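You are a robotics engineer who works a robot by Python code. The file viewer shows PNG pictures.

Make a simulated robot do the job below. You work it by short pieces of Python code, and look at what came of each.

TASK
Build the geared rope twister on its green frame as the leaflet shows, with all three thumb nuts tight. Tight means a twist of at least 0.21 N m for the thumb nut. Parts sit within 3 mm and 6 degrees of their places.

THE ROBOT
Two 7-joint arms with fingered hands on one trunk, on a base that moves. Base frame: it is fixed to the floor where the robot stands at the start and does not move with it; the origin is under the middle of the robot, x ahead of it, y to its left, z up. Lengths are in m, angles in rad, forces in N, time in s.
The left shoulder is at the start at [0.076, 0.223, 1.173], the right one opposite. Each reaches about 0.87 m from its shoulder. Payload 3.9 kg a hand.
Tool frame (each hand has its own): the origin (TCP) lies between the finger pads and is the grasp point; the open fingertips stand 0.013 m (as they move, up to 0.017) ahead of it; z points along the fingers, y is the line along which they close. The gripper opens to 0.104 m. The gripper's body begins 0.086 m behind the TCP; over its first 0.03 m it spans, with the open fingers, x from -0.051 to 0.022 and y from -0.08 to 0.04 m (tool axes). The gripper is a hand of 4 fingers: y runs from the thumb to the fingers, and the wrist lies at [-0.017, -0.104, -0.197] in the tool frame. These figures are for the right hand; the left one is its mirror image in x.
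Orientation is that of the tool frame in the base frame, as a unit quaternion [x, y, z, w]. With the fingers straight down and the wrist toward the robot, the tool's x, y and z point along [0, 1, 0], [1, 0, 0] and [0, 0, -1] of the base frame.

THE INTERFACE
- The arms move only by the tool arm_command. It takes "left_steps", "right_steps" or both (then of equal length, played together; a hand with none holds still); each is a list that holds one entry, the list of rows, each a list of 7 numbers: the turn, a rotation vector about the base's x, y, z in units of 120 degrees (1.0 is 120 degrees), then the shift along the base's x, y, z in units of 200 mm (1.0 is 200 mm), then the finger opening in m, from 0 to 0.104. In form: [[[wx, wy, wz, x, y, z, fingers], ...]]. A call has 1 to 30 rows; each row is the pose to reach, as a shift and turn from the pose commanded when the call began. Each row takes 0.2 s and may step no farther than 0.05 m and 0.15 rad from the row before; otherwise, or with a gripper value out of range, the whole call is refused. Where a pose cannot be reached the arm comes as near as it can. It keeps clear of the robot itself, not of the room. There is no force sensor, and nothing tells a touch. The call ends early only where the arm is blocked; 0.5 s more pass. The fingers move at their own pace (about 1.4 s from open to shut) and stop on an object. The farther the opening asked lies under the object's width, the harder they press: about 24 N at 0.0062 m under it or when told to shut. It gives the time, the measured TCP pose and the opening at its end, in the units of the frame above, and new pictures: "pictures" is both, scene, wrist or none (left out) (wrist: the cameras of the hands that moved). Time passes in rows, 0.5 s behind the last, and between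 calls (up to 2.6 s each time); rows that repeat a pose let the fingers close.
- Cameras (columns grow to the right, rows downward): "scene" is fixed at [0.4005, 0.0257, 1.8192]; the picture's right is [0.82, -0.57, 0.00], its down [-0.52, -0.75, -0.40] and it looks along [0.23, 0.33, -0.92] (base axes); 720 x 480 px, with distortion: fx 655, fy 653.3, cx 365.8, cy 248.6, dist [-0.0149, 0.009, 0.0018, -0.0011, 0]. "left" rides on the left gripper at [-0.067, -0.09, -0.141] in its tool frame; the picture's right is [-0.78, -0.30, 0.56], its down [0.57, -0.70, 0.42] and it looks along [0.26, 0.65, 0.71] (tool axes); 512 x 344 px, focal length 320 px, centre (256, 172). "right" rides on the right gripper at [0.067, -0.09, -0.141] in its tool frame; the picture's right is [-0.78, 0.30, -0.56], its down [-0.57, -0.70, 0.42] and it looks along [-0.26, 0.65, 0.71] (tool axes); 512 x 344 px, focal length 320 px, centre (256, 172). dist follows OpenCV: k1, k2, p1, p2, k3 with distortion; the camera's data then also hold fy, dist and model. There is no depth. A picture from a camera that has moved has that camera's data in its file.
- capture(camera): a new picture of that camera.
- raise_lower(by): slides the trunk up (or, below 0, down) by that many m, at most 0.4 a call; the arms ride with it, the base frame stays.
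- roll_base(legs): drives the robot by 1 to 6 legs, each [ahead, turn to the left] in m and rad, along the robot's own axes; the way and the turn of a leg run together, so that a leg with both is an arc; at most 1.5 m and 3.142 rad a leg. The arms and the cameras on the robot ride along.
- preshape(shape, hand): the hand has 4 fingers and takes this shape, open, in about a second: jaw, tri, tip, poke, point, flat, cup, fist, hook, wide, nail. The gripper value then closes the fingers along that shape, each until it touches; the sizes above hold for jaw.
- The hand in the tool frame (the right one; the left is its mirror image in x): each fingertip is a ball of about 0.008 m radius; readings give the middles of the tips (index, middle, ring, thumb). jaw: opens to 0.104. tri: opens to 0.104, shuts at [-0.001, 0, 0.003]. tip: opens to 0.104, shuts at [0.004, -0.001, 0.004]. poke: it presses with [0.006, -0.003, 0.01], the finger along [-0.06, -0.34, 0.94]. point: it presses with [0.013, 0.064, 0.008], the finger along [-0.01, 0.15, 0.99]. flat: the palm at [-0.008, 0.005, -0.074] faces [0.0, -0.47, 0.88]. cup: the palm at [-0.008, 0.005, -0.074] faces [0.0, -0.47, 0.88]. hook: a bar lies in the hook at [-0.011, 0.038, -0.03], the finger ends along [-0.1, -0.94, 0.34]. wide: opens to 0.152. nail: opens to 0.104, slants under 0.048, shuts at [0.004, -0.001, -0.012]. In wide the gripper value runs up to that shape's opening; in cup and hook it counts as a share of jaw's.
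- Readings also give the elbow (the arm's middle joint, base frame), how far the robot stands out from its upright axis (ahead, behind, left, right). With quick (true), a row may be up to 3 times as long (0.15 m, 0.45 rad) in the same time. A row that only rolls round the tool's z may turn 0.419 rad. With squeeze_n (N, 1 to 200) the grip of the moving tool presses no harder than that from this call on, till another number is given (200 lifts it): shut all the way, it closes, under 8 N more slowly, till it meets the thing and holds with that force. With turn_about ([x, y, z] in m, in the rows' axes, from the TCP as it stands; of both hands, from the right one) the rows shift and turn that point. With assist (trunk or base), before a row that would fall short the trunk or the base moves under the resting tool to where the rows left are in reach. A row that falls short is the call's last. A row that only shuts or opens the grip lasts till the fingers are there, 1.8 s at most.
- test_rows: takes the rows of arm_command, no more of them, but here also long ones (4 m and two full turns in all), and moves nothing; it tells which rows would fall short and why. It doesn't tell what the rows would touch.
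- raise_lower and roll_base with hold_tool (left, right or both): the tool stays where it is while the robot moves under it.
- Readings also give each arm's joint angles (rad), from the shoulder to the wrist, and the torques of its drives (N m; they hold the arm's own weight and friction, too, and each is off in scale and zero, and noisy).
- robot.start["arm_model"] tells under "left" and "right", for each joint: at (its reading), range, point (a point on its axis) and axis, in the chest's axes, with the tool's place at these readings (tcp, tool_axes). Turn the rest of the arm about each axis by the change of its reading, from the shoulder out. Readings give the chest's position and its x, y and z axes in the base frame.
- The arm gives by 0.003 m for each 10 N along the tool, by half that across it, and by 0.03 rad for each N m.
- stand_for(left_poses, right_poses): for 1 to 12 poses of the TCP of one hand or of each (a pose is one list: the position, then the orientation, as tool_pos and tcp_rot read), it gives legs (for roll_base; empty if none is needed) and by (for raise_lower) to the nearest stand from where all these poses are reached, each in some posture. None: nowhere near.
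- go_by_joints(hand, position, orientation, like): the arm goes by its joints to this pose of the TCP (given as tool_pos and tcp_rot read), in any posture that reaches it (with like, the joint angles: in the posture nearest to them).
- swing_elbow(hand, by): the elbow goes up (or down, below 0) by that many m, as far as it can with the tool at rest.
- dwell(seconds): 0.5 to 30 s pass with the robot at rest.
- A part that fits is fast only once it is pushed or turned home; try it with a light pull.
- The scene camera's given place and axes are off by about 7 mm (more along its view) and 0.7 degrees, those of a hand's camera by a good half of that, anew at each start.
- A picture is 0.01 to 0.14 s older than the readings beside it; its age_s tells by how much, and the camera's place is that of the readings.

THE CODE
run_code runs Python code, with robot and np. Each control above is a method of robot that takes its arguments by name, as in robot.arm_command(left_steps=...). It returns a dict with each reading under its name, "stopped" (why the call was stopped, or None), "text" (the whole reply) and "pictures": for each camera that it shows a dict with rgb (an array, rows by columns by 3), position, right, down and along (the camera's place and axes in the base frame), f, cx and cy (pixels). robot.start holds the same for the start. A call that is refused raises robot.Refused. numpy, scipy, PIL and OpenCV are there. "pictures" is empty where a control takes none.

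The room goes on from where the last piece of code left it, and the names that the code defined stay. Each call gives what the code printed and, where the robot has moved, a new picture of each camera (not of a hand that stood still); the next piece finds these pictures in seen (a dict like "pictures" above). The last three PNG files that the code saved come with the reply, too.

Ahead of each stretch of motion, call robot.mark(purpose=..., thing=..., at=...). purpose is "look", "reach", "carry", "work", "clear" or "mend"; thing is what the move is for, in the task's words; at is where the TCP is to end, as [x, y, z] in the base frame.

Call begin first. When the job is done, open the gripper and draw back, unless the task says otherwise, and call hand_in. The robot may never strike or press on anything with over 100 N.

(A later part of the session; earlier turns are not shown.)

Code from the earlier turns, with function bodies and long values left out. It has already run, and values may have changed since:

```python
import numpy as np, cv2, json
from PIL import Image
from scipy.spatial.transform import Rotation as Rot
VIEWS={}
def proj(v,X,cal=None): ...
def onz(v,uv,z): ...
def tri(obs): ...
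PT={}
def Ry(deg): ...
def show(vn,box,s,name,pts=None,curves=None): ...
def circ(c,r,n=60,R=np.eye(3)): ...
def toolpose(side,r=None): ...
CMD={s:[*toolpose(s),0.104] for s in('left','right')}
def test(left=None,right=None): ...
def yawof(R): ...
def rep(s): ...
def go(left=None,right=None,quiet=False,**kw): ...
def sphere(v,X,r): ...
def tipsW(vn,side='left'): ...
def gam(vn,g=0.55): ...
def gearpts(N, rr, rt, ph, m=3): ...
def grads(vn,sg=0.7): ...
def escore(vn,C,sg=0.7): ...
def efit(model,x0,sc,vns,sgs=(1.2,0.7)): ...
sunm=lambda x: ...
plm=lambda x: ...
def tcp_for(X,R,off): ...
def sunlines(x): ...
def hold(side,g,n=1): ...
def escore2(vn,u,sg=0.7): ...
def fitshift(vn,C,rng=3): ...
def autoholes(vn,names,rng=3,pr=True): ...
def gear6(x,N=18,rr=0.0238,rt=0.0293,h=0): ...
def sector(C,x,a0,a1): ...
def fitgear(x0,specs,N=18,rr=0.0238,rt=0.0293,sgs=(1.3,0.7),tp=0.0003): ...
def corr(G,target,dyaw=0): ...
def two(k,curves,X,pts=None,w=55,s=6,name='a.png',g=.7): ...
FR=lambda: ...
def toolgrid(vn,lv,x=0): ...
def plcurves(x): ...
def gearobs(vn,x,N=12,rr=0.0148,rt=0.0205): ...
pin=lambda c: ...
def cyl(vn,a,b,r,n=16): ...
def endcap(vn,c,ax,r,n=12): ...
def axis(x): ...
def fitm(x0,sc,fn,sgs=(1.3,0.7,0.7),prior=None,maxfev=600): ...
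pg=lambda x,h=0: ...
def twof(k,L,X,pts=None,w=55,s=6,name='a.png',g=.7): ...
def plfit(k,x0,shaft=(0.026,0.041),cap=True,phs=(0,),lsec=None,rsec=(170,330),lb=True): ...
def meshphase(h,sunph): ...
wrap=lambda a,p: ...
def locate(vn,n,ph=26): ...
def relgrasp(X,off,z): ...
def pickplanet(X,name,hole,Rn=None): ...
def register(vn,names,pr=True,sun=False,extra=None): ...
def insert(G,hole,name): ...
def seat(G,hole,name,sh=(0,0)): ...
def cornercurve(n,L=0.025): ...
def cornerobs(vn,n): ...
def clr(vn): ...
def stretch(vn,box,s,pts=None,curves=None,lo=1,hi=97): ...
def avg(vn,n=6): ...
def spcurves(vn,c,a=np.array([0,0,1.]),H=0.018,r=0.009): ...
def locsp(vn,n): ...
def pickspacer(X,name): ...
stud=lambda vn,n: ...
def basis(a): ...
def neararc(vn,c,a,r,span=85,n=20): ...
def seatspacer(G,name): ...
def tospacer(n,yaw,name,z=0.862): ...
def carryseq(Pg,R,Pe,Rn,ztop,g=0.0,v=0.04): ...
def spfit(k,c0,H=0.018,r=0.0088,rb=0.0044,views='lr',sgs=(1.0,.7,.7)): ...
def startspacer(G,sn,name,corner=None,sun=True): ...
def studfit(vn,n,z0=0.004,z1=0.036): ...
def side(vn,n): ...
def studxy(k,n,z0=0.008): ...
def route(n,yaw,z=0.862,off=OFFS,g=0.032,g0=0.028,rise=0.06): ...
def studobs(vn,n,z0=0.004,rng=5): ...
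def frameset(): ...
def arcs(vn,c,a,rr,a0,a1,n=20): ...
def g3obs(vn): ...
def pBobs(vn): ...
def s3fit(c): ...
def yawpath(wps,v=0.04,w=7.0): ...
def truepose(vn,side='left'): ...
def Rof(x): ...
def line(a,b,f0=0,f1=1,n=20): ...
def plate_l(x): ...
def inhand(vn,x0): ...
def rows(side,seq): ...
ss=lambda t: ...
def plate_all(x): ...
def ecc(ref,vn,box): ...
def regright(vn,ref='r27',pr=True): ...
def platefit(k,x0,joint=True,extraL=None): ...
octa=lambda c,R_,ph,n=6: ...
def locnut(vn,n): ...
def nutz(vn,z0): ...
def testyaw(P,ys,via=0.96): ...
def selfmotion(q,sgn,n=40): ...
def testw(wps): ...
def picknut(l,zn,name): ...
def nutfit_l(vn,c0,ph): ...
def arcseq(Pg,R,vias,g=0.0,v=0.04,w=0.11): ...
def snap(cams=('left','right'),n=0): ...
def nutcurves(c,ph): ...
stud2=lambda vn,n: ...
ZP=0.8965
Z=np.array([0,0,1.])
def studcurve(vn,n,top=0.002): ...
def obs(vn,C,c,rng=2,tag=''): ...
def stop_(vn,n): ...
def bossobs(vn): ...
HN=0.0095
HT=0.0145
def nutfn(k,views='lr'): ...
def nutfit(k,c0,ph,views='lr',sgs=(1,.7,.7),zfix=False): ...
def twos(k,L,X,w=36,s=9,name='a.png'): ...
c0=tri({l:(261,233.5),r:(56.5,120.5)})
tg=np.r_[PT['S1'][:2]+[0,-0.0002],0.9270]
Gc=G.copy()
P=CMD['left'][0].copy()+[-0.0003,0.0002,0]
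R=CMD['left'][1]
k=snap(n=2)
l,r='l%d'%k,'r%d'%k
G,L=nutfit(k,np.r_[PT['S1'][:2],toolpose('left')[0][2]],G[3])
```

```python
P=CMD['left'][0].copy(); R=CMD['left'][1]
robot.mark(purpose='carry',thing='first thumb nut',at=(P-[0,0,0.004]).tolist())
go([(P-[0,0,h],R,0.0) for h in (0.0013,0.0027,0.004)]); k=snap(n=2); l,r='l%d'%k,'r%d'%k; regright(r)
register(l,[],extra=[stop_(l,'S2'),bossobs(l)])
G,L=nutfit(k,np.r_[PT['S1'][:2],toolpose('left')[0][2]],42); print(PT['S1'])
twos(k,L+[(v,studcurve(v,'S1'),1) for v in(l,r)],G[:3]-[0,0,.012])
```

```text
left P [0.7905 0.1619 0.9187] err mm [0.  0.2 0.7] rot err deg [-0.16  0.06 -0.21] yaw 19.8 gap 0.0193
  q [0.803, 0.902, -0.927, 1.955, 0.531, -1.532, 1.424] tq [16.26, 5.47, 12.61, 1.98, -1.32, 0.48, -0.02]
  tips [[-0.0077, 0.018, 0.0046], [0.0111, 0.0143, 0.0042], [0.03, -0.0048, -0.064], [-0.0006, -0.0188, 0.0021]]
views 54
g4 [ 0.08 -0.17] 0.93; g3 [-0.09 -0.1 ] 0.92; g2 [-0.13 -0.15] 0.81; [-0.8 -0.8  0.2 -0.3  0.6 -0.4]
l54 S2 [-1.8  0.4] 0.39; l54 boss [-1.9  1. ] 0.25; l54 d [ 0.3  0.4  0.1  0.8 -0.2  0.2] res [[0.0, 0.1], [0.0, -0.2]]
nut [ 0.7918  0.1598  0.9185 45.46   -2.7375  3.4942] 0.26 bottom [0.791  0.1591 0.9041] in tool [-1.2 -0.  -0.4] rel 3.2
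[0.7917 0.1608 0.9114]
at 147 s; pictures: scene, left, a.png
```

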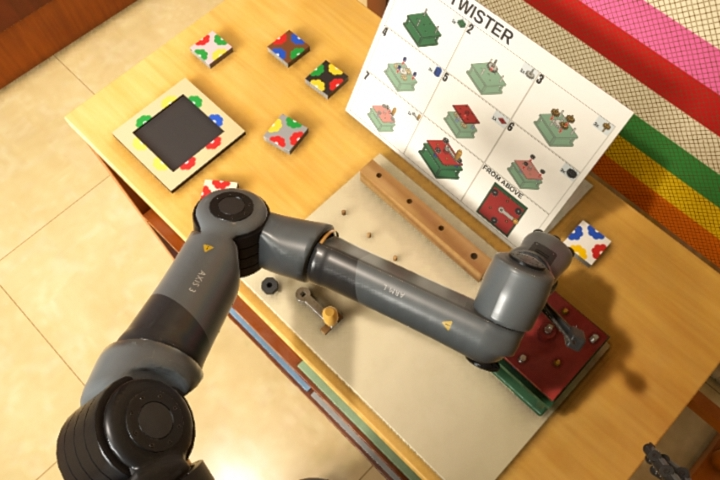

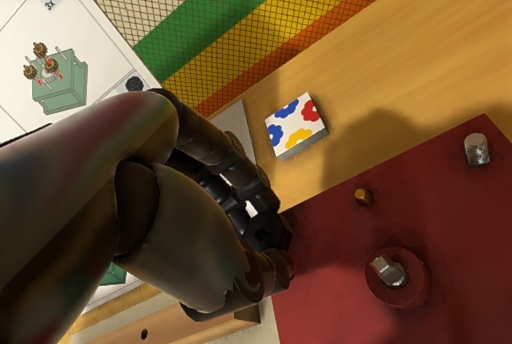

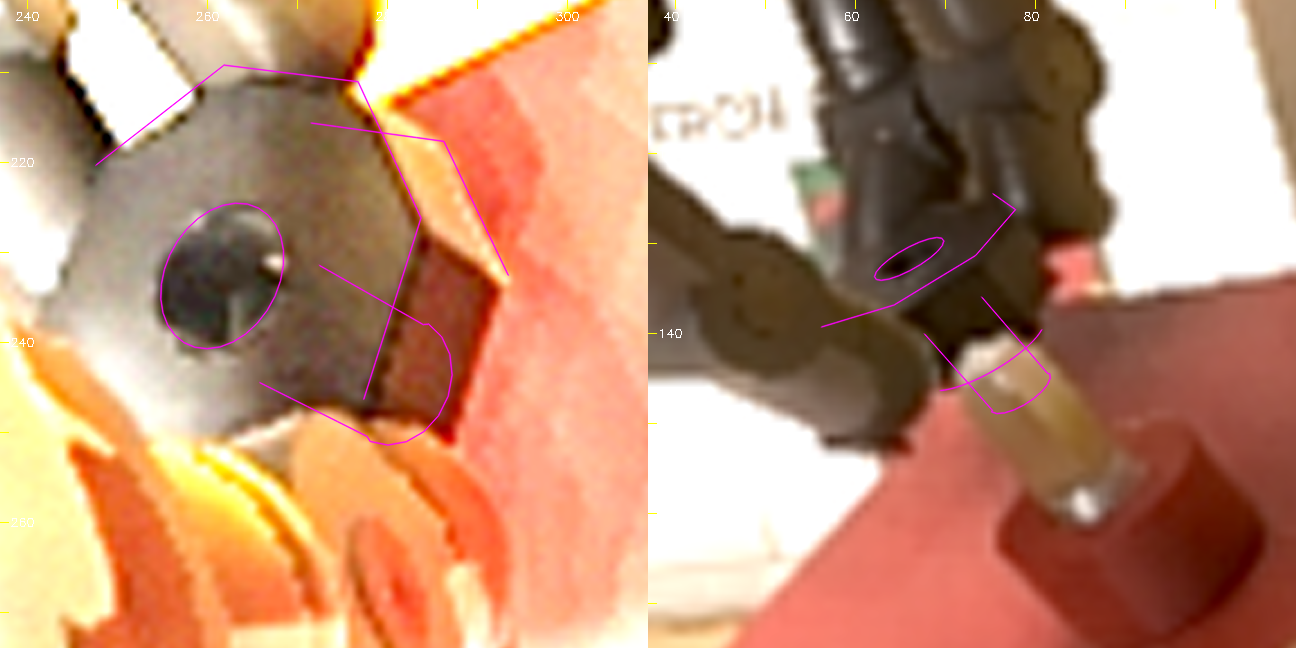

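```python
P=CMD['left'][0].copy(); R=CMD['left'][1]
robot.mark(purpose='carry',thing='first thumb nut',at=(P-[0,0,0.0035]).tolist())
go([(P-[0,0,h],R,0.0) for h in (0.0012,0.0024,0.0035)]); k=snap(n=2); l,r='l%d'%k,'r%d'%k; regright(r)
register(l,[],extra=[stop_(l,'S2'),bossobs(l)])
G,L=nutfit(k,np.r_[PT['S1'][:2],toolpose('left')[0][2]],43); print(PT['S1'])
twos(k,L+[(v,studcurve(v,'S1'),1) for v in(l,r)],G[:3]-[0,0,.012])
```

```text
left P [0.7898 0.1619 0.9163] err mm [-0.7  0.2  1.8] rot err deg [-0.22 -0.03 -0.21] yaw 19.8 gap 0.0189
  q [0.798, 0.901, -0.929, 1.955, 0.524, -1.529, 1.426] tq [14.7, 5.04, 10.82, 1.86, -0.87, 0.46, -0.02]
  tips [[-0.0077, 0.018, 0.0046], [0.0111, 0.0143, 0.0042], [0.03, -0.0048, -0.064], [-0.0009, -0.0189, 0.0016]]
views 55
g4 [ 0.43 -0.27] 0.93; g3 [ 0.35 -0.28] 0.89; g2 [ 0.22 -0.08] 0.8; [-0.1 -0.6  0.  -0.5  0.8 -0.3]
l55 S2 [-0.8 -0.1] 0.39; l55 boss [-0.6  1.9] 0.22; l55 d [ 0.5  0.4  0.8  0.4 -0.2  0.4] res [[0.2, 0.5], [-0.1, -1.1]]
nut [ 0.791   0.1601  0.9173 43.1399 -2.7297  2.0396] 0.252 bottom [0.7905 0.1594 0.9028] in tool [-0.9 -0.4 -0.5] rel 0.9
[0.7917 0.1608 0.9114]
at 148 s; pictures: scene, a.png
```

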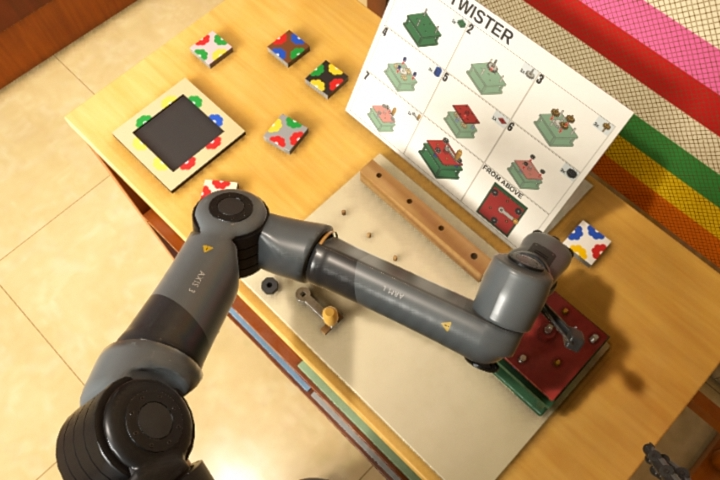

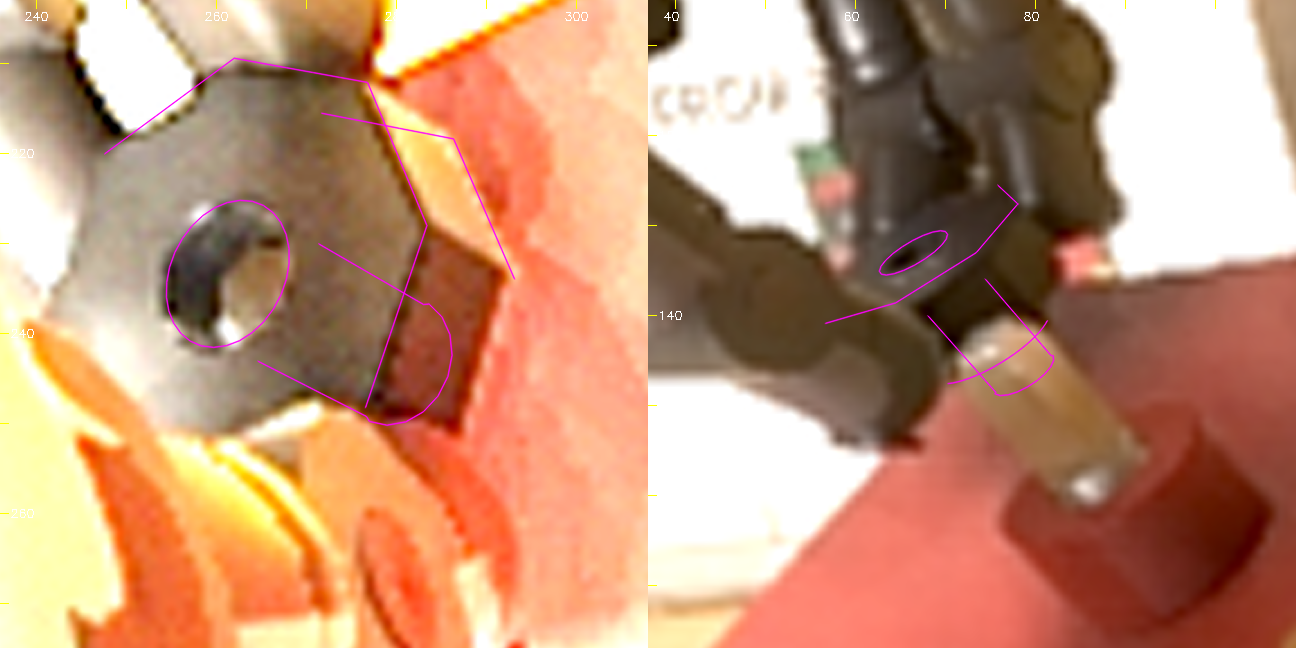

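```python
AX={'S1':np.array([0.7910,0.1605])}
def turnseq(ax,off,y0,y1,z0,z1,g,step=8.0,ease=True,Rt=np.eye(3)):
    n=int(np.ceil(abs(y1-y0)/step))+(1 if ease else 0); sp=np.ones(n)
    if ease and n>3: sp[0]=sp[-1]=0.5
    f=np.cumsum(sp)/sp.sum()
    return [(tcp_for([*ax,z0+(z1-z0)*t],Ry(y0+(y1-y0)*t),off),Ry(y0+(y1-y0)*t),g) for t in f]
OFF=[-0.0007,-0.0004,0]
z=CMD['left'][0][2]; seq=turnseq(AX['S1'],OFF,20,-115,z,z-0.0002,0.0); test(seq)
robot.mark(purpose='work',thing='first thumb nut',at=seq[-1][0].tolist())
go(seq); k=snap(n=2); l,r='l%d'%k,'r%d'%k; regright(r)
c=np.r_[PT['S1'][:2],0.9168]
twos(k,[(v,C,1) for v in(l,r) for C in nutcurves(c,43-135)[:3]],c-[0,0,.008],w=40,s=8)
```

```text
every row is in reach
left fingertips at the last pose, as now bent (base frame): [[0.777, 0.147, 0.91], [0.796, 0.143, 0.91], [0.821, 0.152, 0.978], [0.799, 0.178, 0.912]]
left P [0.7909 0.1601 0.9165] err mm [-0.6  0.3  2.2] rot err deg [-0.42  0.21 -0.07] yaw -115.1 gap 0.0192
  q [1.084, 0.761, -0.808, 1.192, 1.869, -1.621, -1.421] tq [20.98, 5.82, 10.44, 1.9, -0.12, 0.72, -0.14]
  tips [[-0.008, 0.017, 0.004], [0.0111, 0.0143, 0.0042], [0.03, -0.0048, -0.064], [-0.0005, -0.0186, 0.0019]]
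views 56
g4 [ 0.01 -0.31] 0.82; g3 [ 0.12 -0.27] 0.94; g2 [ 0.05 -0.17] 0.87; [-0.3 -0.1 -0.1 -0.5  0.8 -0.1]
at 152 s; pictures: scene, left, a.png
```

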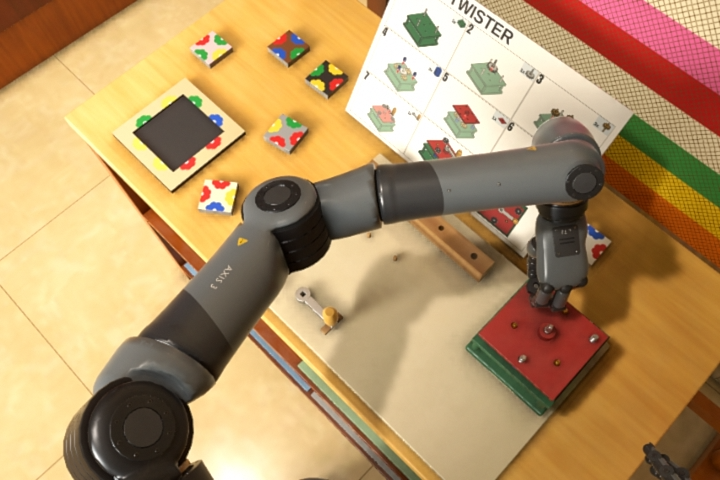

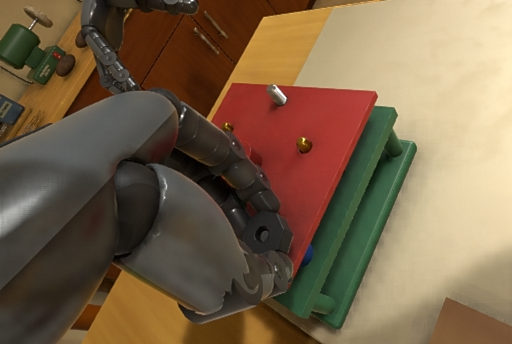

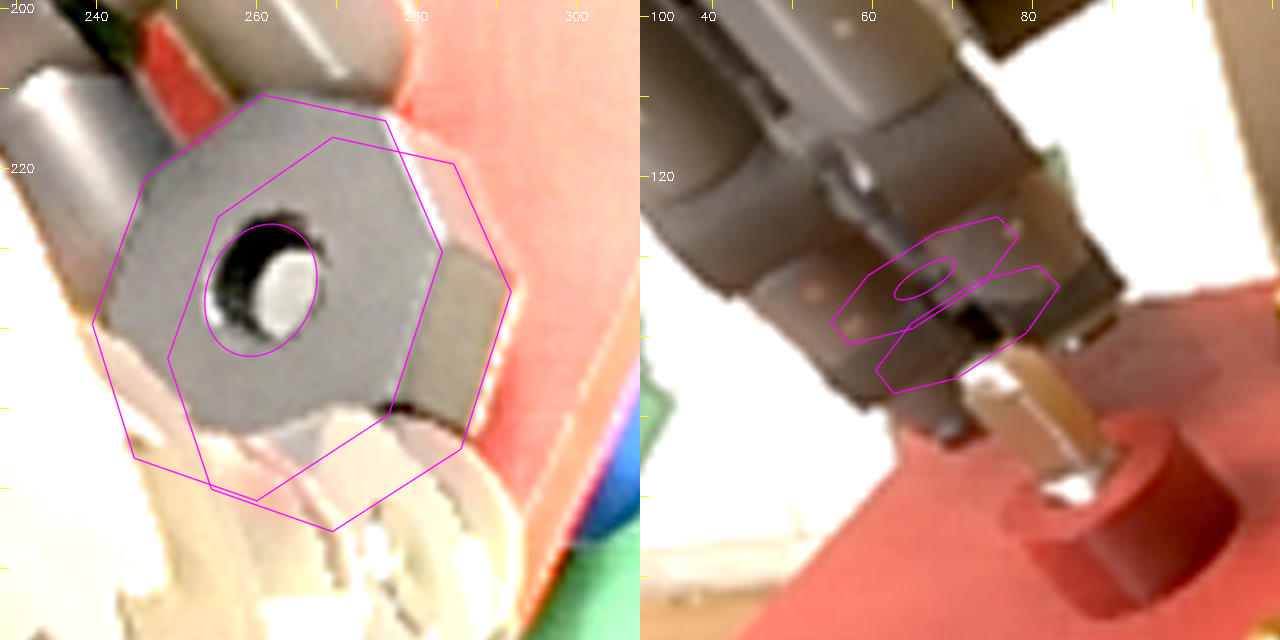

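```python
def gauge(vn,sn,zn_,ph=None,pr=True):
    """bore and stud tip in the hand camera: depth of the tip under the nut's top, and the nut's phase"""
    v=VIEWS[vn]; c=np.r_[PT[sn][:2],zn_]; Pm,Rm=truepose(vn); yaw=yawof(Rm)
    d,s=fitshift(vn,circ(c,.0045,30),4); c=onz(v,proj(v,c)+d,zn_)
    hs=np.arange(-0.004,0.0085,0.0001); sc=[escore(vn,arcs(vn,c-[0,0,h],Z,0.0032,125,235,14)) for h in hs]
    ps=np.arange(-22,23,1.); V=lambda a,h:c+np.array([.0139*np.cos(np.radians(a)),.0139*np.sin(np.radians(a)),-h])
    def oc(p): 
        a=yaw+22.5+p+45*np.arange(-4,1); return np.concatenate([line(V(a[i],0),V(a[i+1],0),0,1,6)[:-1] for i in range(4)])
    sp=[escore(vn,oc(p)) for p in ps]; p=ps[np.argmax(sp)]; h=hs[np.argmax(sc)]
    if pr: print(vn,'nut centre',np.round(c,4),'in tool',np.round(Rm.T@(c-Pm)*1000,1),'depth mm',round(h*1000,1),round(max(sc),2),'rel phase',p,'yaw',round(yaw,1))
    return dict(c=c,h=h,p=p,curves=[circ(c,.0045,30),arcs(vn,c-[0,0,h],Z,0.0032,125,235,14),oc(p)])
def rollseq(P,y0,y1,g,step=15.,ease=True):
    n=int(np.ceil(abs(y1-y0)/step))+(1 if ease else 0); sp=np.ones(n)
    if ease and n>3: sp[0]=sp[-1]=0.5
    return [(P,Ry(y0+(y1-y0)*t),g) for t in np.cumsum(sp)/sp.sum()]
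P=np.r_[0.7912,0.1605,0.9152]
seq=[(P,Ry(-115),0.033)]*3+rollseq(P,-115,65,0.033,20); test(seq)
robot.mark(purpose='work',thing='first thumb nut',at=P.tolist())
go(seq); k=snap(n=2); l='l%d'%k
def gshow(vns,sn,zs,name='a.png'):
    ims=[]
    for vn,zz in zip(vns,zs):
        g=gauge(vn,sn,zz); ims.append(stretch(vn,(228,195,300,270),7,None,g['curves'],hi=85))
    Image.fromarray(np.hstack(ims)).save(name); return g
gshow(['l55','l56',l],'S1',[.917,.9165,.9165]);
```

```text
every row is in reach
left fingertips at the last pose, as now bent (base frame): [[0.806, 0.173, 0.911], [0.788, 0.178, 0.911], [0.762, 0.169, 0.979], [0.784, 0.143, 0.913]]
left P [0.7924 0.1605 0.9155] err mm [1.2 0.  0.3] rot err deg [-0.25 -0.06 -0.18] yaw 64.8 gap 0.0339
  q [0.965, 0.661, -1.0, 1.691, 0.607, -2.009, 2.082] tq [18.87, 4.89, 11.73, 2.12, -1.13, -0.46, -0.06]
  tips [[-0.0085, 0.0249, 0.0038], [0.0111, 0.0236, 0.0044], [0.0298, -0.0073, -0.0549], [-0.0002, -0.0249, 0.0027]]
views 57
l55 nut centre [0.7907 0.1606 0.917 ] in tool [-0.4 -0.5 -0.3] depth mm -1.7 0.32 rel phase 8.0 yaw 19.7
l56 nut centre [0.7907 0.1605 0.9165] in tool [-0.9 -0.2  0. ] depth mm 3.2 0.46 rel phase 0.0 yaw -115.1
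l57 nut centre [0.791  0.1603 0.9165] in tool [ 1.3 -0.4 -1.5] depth mm -1.6 0.38 rel phase 3.0 yaw 64.8
at 155 s; pictures: scene, left, a.png
```

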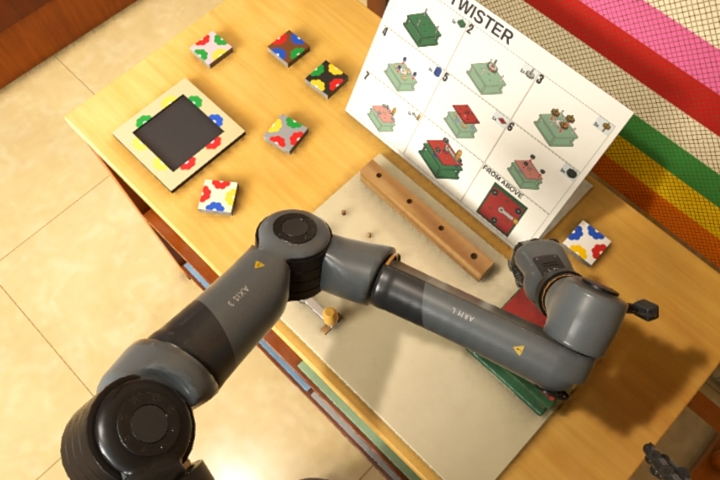

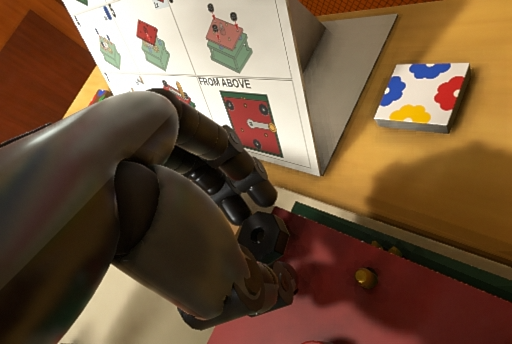

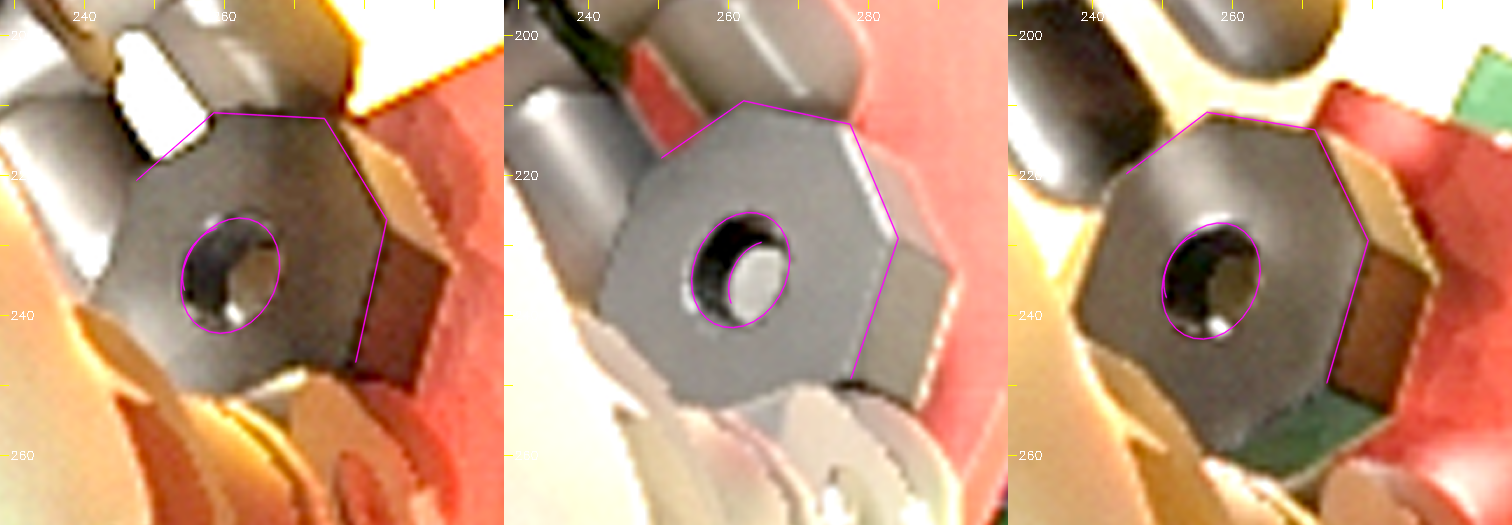

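```python
def gauge(vn,sn,zn_,ph=None,pr=True,hr=(0.001,0.0085)):
    v=VIEWS[vn]; c=np.r_[PT[sn][:2],zn_]; Pm,Rm=truepose(vn); yaw=yawof(Rm)
    d,s=fitshift(vn,circ(c,.0045,30),4); c=onz(v,proj(v,c)+d,zn_)
    hs=np.arange(hr[0],hr[1],0.0001); sc=[escore(vn,arcs(vn,c-[0,0,h],Z,0.0030,135,225,14)) for h in hs]
    ps=np.arange(-22,23,1.); V=lambda a,h:c+np.array([.0139*np.cos(np.radians(a)),.0139*np.sin(np.radians(a)),-h])
    def oc(p,i0=-4,i1=0,h=0): 
        a=yaw+22.5+p+45*np.arange(i0,i1+1); return np.concatenate([line(V(a[i],h),V(a[i+1],h),0,1,6)[:-1] for i in range(i1-i0)])
    sp=[escore(vn,oc(p))+0.6*escore(vn,oc(p,-4,-2,0.009)) for p in ps]; p=ps[np.argmax(sp)]; h=hs[np.argmax(sc)]
    if pr: print(vn,'nut centre',np.round(c,4),'in tool',np.round(Rm.T@(c-Pm)*1000,1),'depth mm',round(h*1000,1),round(max(sc),2),'rel phase',p,'yaw',round(yaw,1))
    return dict(c=c,h=h,p=p,curves=[circ(c,.0045,30),arcs(vn,c-[0,0,h],Z,0.0030,135,225,14),oc(p),oc(p,-4,-2,0.009)])
P=np.r_[0.7908,0.1605,0.9150]
seq=[(P,Ry(65),0.0)]*4+rollseq(P,65,-160,0.0,15); test(seq)
robot.mark(purpose='work',thing='first thumb nut',at=P.tolist())
go(seq,squeeze_n=10); k=snap(n=2); l='l%d'%k
gshow(['l55','l57',l],'S1',[.917,.9165,.9157]);
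```

```text
every row is in reach
left fingertips at the last pose, as now bent (base frame): [[0.765, 0.161, 0.911], [0.772, 0.142, 0.911], [0.808, 0.135, 0.969], [0.815, 0.169, 0.912]]
left P [0.7912 0.1613 0.9156] err mm [0.4 0.8 0.6] rot err deg [-0.12  0.23 -0.21] yaw -160.2 gap 0.0166
  q [1.328, 0.501, -1.038, 0.761, 1.833, -1.995, -2.203] tq [24.7, 7.12, 8.4, 1.02, -0.43, -0.12, -0.13]
  tips [[-0.0078, 0.0173, 0.0051], [0.0116, 0.0167, 0.0041], [0.0307, -0.0051, -0.0652], [-0.0011, -0.0198, 0.0032]]
views 58
l55 nut centre [0.7907 0.1606 0.917 ] in tool [-0.4 -0.5 -0.3] depth mm 3.8 0.28 rel phase -3.0 yaw 19.7
l57 nut centre [0.791  0.1603 0.9165] in tool [ 1.3 -0.4 -1.5] depth mm 3.6 0.28 rel phase 0.0 yaw 64.8
l58 nut centre [0.792  0.1605 0.9157] in tool [ 0.7  0.1 -0.4] depth mm 2.9 0.36 rel phase 3.0 yaw -160.1
at 159 s; pictures: scene, left, a.png
```

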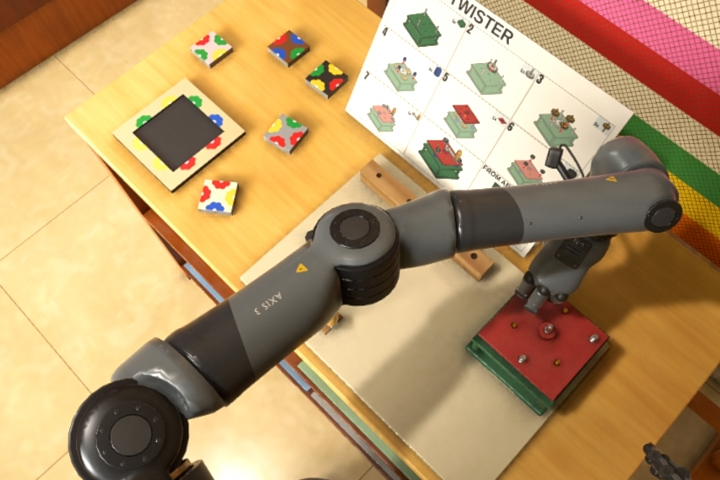

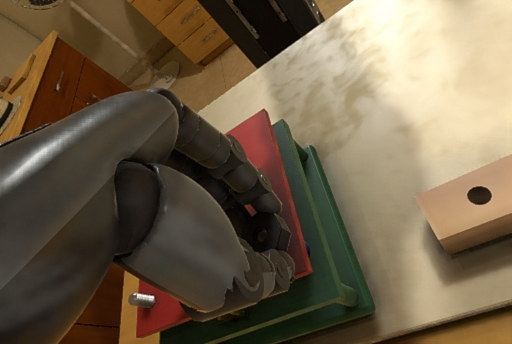

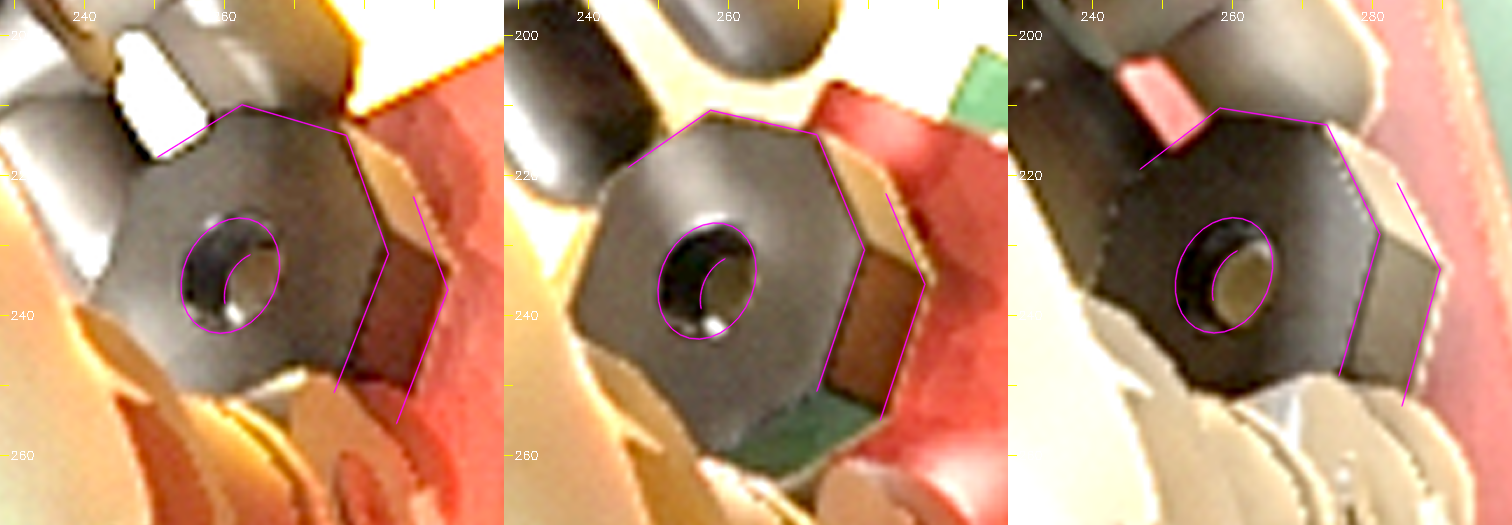

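```python
def stroke(sn,z,ya,yb,name,sq=10,step=17.5,g=0.033,nclose=4):
    P=np.r_[AX[sn],z]; y=round(yawof(CMD['left'][1]),3); y=y-360 if y>100 else y
    seq=[(P,Ry(y),g)]*2+rollseq(P,y,ya,g,23.5,ease=False)+[(P,Ry(ya),0.0)]*nclose+rollseq(P,ya,yb,0.0,step)
    assert len(seq)<=30,len(seq)
    robot.mark(purpose='work',thing=name,at=P.tolist())
    go(seq,squeeze_n=sq); k=snap(n=2); return k
AX['S1']=np.array([0.7910,0.1604])
k=stroke('S1',0.9143,65,-160,'first thumb nut'); gshow(['l58','l%d'%k],'S1',[.9157,.915]);
regright('r%d'%k)
show(gam('r%d'%k,.6),(40,105,120,185),10,'b.png',None,nutcurves(np.r_[PT['S1'][:2],0.915],-160+22.5)[:2]+[circ(np.r_[PT['S1'][:2],ZP],.008)]);
```

```text
left P [0.7915 0.1604 0.9138] err mm [ 0.5  0.  -0.5] rot err deg [-0.54 -0.18  0.04] yaw -160.0 gap 0.0205
  q [1.328, 0.503, -1.047, 0.761, 1.841, -1.984, -2.206] tq [24.75, 5.11, 8.52, 1.47, 0.05, -0.03, -0.15]
  tips [[-0.0082, 0.0179, 0.003], [0.011, 0.0155, 0.0046], [0.0304, -0.0046, -0.0631], [0.0005, -0.0183, 0.0023]]
views 59
l58 nut centre [0.792  0.1605 0.9157] in tool [ 0.7  0.1 -0.4] depth mm 2.9 0.36 rel phase 3.0 yaw -160.1
l59 nut centre [0.7936 0.1632 0.915 ] in tool [-2.  -2.1 -0.6] depth mm 6.8 0.18 rel phase -5.0 yaw -160.0
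g4 [ 0.32 -0.2 ] 0.92; g3 [ 0.28 -0.2 ] 0.95; g2 [ 0.28 -0.12] 0.85; [ 0.  -0.9  0.2 -0.2  0.9 -0.4]
at 168 s; pictures: scene, left, a.png, b.png
```

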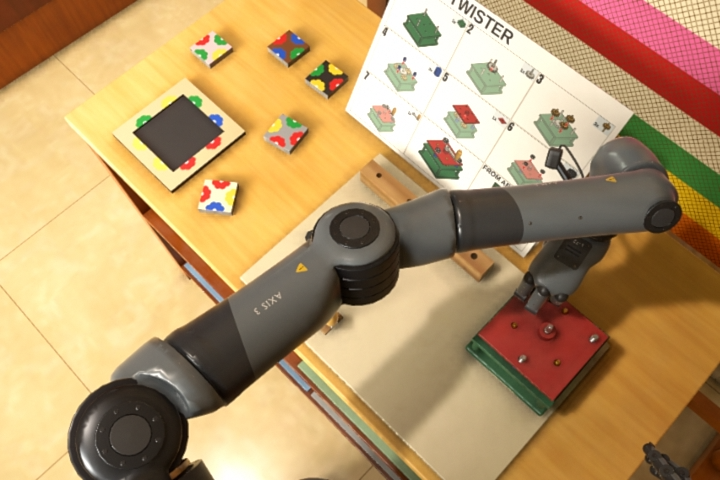

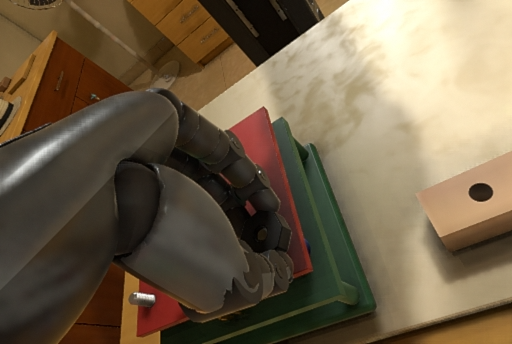

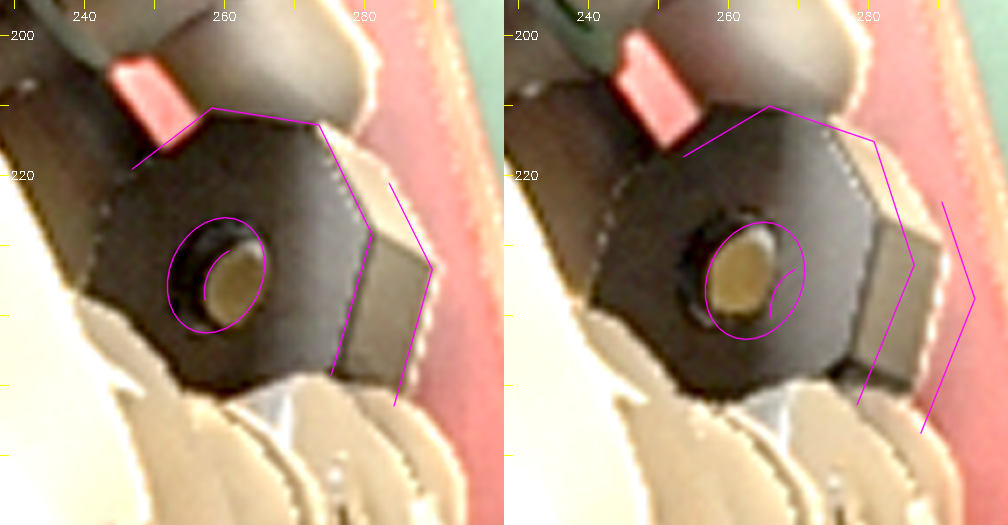

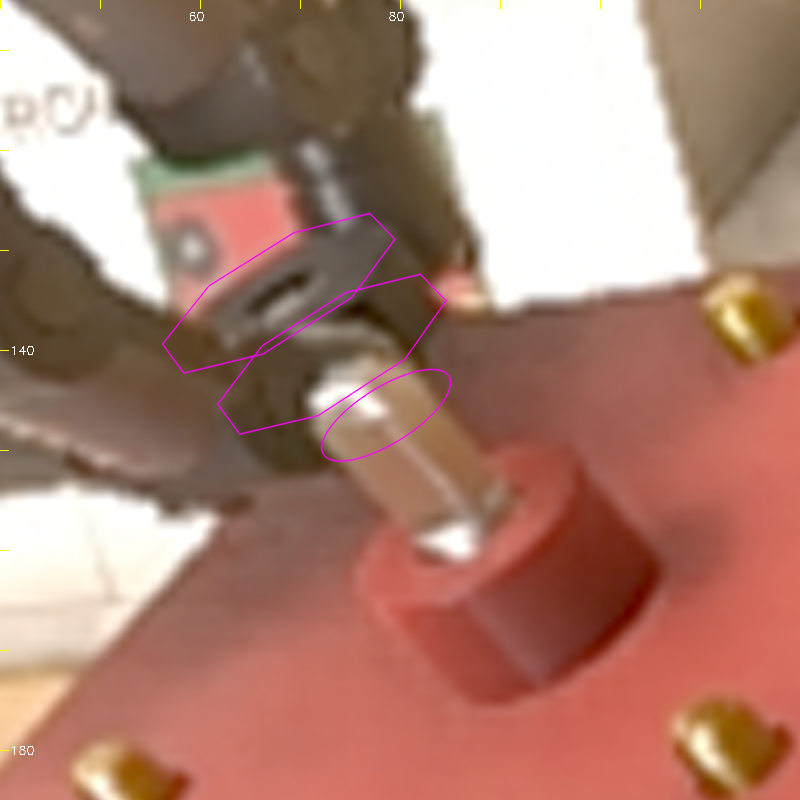

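```python
def gauge(vn,sn,zn_,pr=True,h0=0.002):
    v=VIEWS[vn]; Pm,Rm=truepose(vn); yaw=yawof(Rm)
    def cur(z):
        c=np.r_[z[:2],zn_]; V=lambda a,h:c+np.array([.0139*np.cos(np.radians(a)),.0139*np.sin(np.radians(a)),-h])
        def oc(i0,i1,h):
            a=yaw+22.5+z[2]+45*np.arange(i0,i1+1); return np.concatenate([line(V(a[i],h),V(a[i+1],h),0,1,6)[:-1] for i in range(i1-i0)])
        return [(oc(-4,1,0),3),(oc(-4,-2,0.009),1.5),(circ(c,.0045,30),1.5),(arcs(vn,c-[0,0,z[3]],Z,0.0028,60,300,20),1.2)]
    st_=[]
    for p in (-18,-9,0,9,18):
        for dx in (-.0015,0,.0015):
            for dy in (-.0015,0,.0015):
                z=np.r_[AX[sn]+[dx,dy],p,h0]; st_.append((sum(escore(vn,C,1.2)*w for C,w in cur(z)[:3]),z))
    st_.sort(key=lambda a:-a[0])
    z,s=max([fitm(z0,[.0005,.0005,3,.0007],lambda z:[(vn,C,w) for C,w in cur(z)],sgs=(1,.7),maxfev=200) for _,z0 in st_[:2]],key=lambda a:a[1])
    c=np.r_[z[:2],zn_]
    if pr: print(vn,'nut',np.round(c,4),'in tool',np.round(Rm.T@(c-Pm)*1000,1),'depth mm',round(z[3]*1000,1),'rel phase',round(z[2],1),'yaw',round(yaw,1),round(s,3))
    return dict(c=c,h=z[3],p=z[2],curves=[C for C,_ in cur(z)])
k=stroke('S1',0.9135,65,-160,'first thumb nut'); gshow(['l58','l59','l%d'%k],'S1',[.915,.9142,.9134]);
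```

```text
left P [0.7918 0.1611 0.9132] err mm [ 0.8  0.7 -0.3] rot err deg [-0.38 -0.15  0.11] yaw -159.9 gap 0.0198
  q [1.354, 0.518, -1.105, 0.766, 1.897, -1.97, -2.206] tq [24.35, 6.02, 8.36, 1.0, -0.18, -0.45, -0.07]
  tips [[-0.0079, 0.0181, 0.0038], [0.011, 0.0174, 0.0045], [0.0304, -0.0046, -0.0631], [0.0, -0.0185, 0.0028]]
views 60
l58 nut [0.7918 0.1601 0.915 ] in tool [1.  0.5 0.4] depth mm 2.5 rel phase 3.8 yaw -160.1 0.255
l59 nut [0.7916 0.1602 0.9142] in tool [0.2 0.8 0.2] depth mm 1.5 rel phase 3.5 yaw -160.0 0.251
l60 nut [0.7915 0.16   0.9134] in tool [0.8 1.5 0.6] depth mm 0.6 rel phase 9.3 yaw -159.9 0.266
at 176 s; pictures: scene, a.png
```

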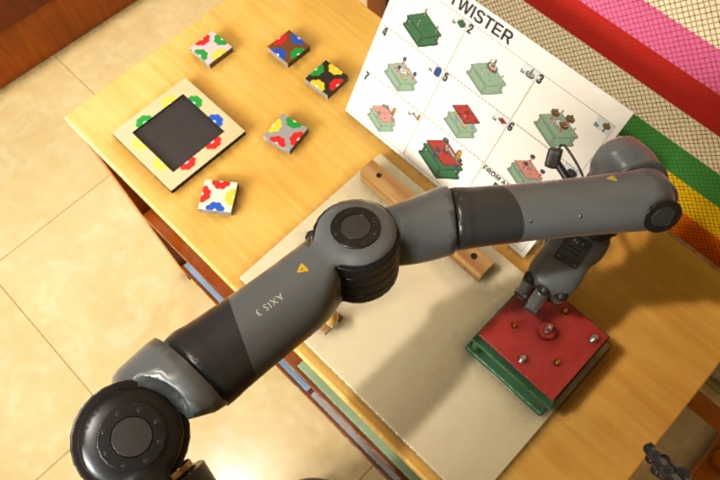

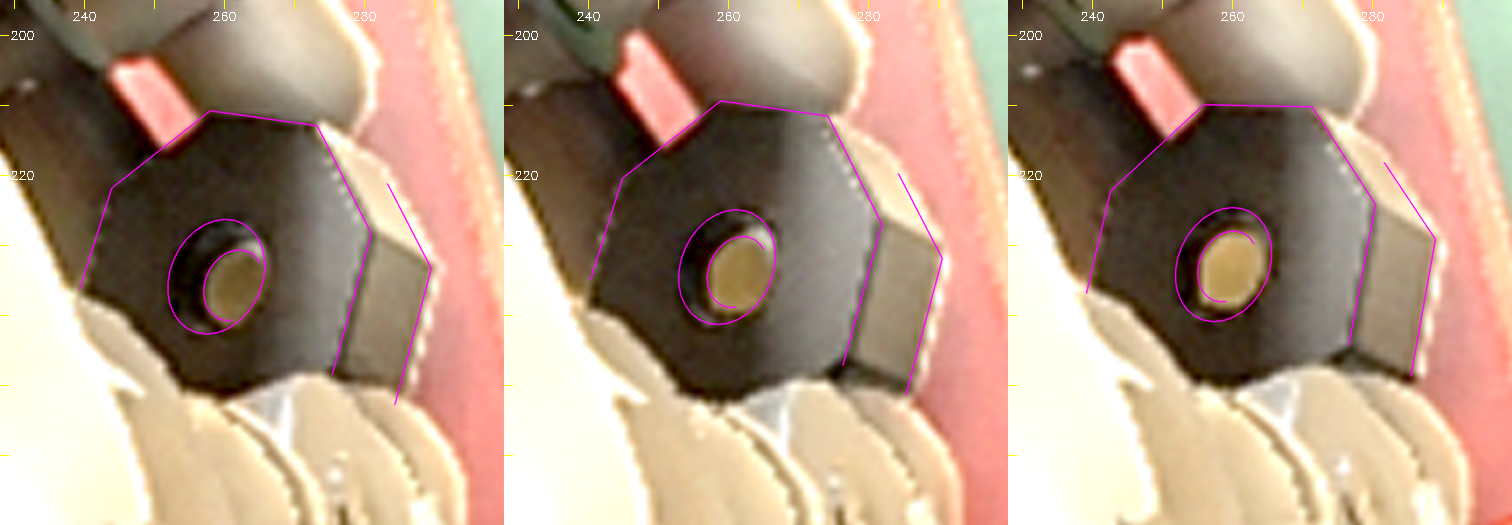

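```python
k=stroke('S1',0.9125,65,-25,'first thumb nut',sq=12,step=15); g=gshow(['l60','l%d'%k],'S1',[.9134,.9128]);
```

```text
left P [0.7903 0.1613 0.9117] err mm [-0.7  0.9 -0.8] rot err deg [-0.16  0.04 -0.16] yaw -25.2 gap 0.0195
  q [1.056, 1.229, -1.248, 1.974, 0.99, -0.819, 0.749] tq [17.65, 8.07, 15.04, -0.33, -1.22, 1.07, -0.09]
  tips [[-0.0085, 0.0168, 0.0028], [0.011, 0.0174, 0.0045], [0.0303, -0.0046, -0.0658], [-0.0002, -0.0186, 0.0031]]
views 61
l60 nut [0.7915 0.16   0.9134] in tool [0.8 1.5 0.6] depth mm 0.6 rel phase 9.3 yaw -159.9 0.266
l61 nut [0.7913 0.1616 0.9128] in tool [ 1.2  0.5 -1. ] depth mm 0.1 rel phase 6.5 yaw -25.2 0.286
at 181 s; pictures: scene, left, a.png
```

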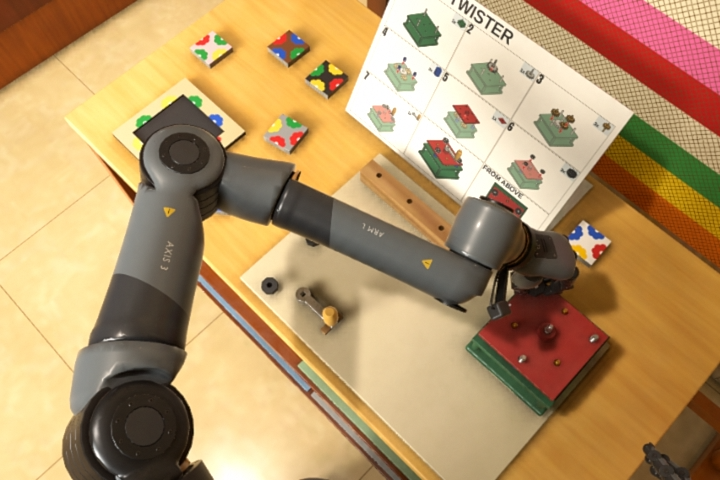

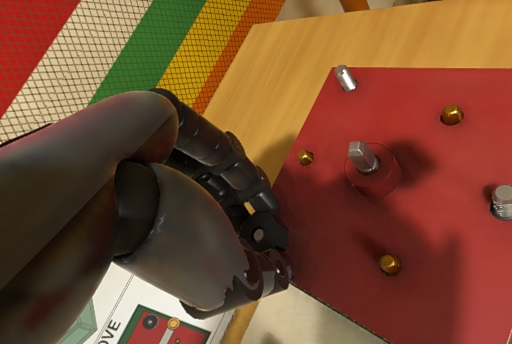

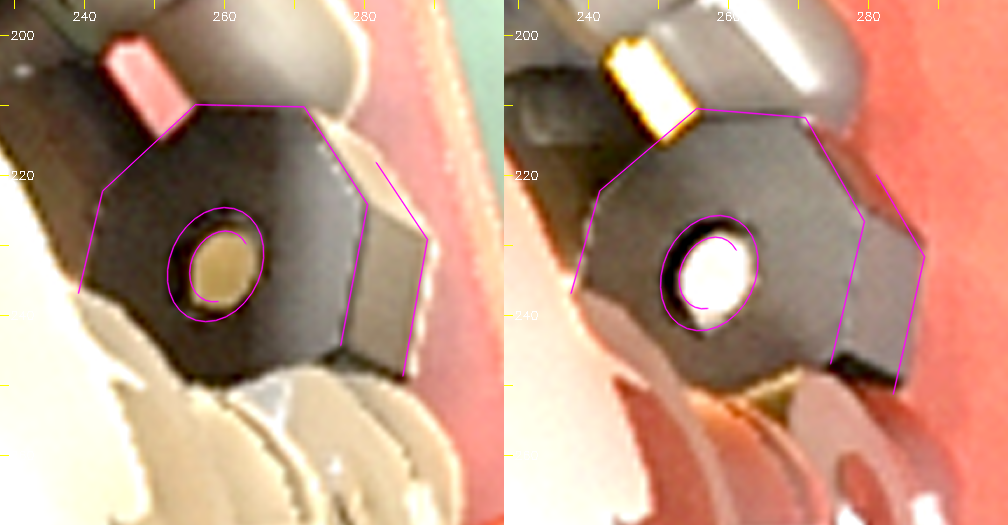

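```python
def turnon(yb,name,step=12,sq=None,sn='S1',zn_=0.9125,prev=None):
    P=CMD['left'][0]; y=yawof(CMD['left'][1]); y=y-360 if y>100 else y
    robot.mark(purpose='work',thing=name,at=P.tolist())
    go(rollseq(P,y,yb,0.0,step),**({'squeeze_n':sq} if sq else {})); k=snap(n=2)
    return k,gshow(['l%d'%k],sn,[zn_])
k,g=turnon(-95,'first thumb nut')
```

```text
left P [0.7906 0.1608 0.913 ] err mm [-0.4  0.4  0.5] rot err deg [-0.23 -0.1  -0.27] yaw -95.3 gap 0.0203
  q [1.175, 1.004, -1.089, 1.422, 2.058, -1.234, -1.131] tq [22.17, 6.88, 15.08, 0.18, -0.1, 1.35, -0.11]
  tips [[-0.0083, 0.0167, 0.0037], [0.011, 0.0174, 0.0045], [0.0303, -0.0046, -0.0658], [0.0002, -0.0178, 0.0011]]
views 62
l62 nut [0.7926 0.1599 0.9125] in tool [ 1.3  1.  -0.3] depth mm -0.3 rel phase 6.7 yaw -95.2 0.269
at 183 s; pictures: scene, left, a.png
```

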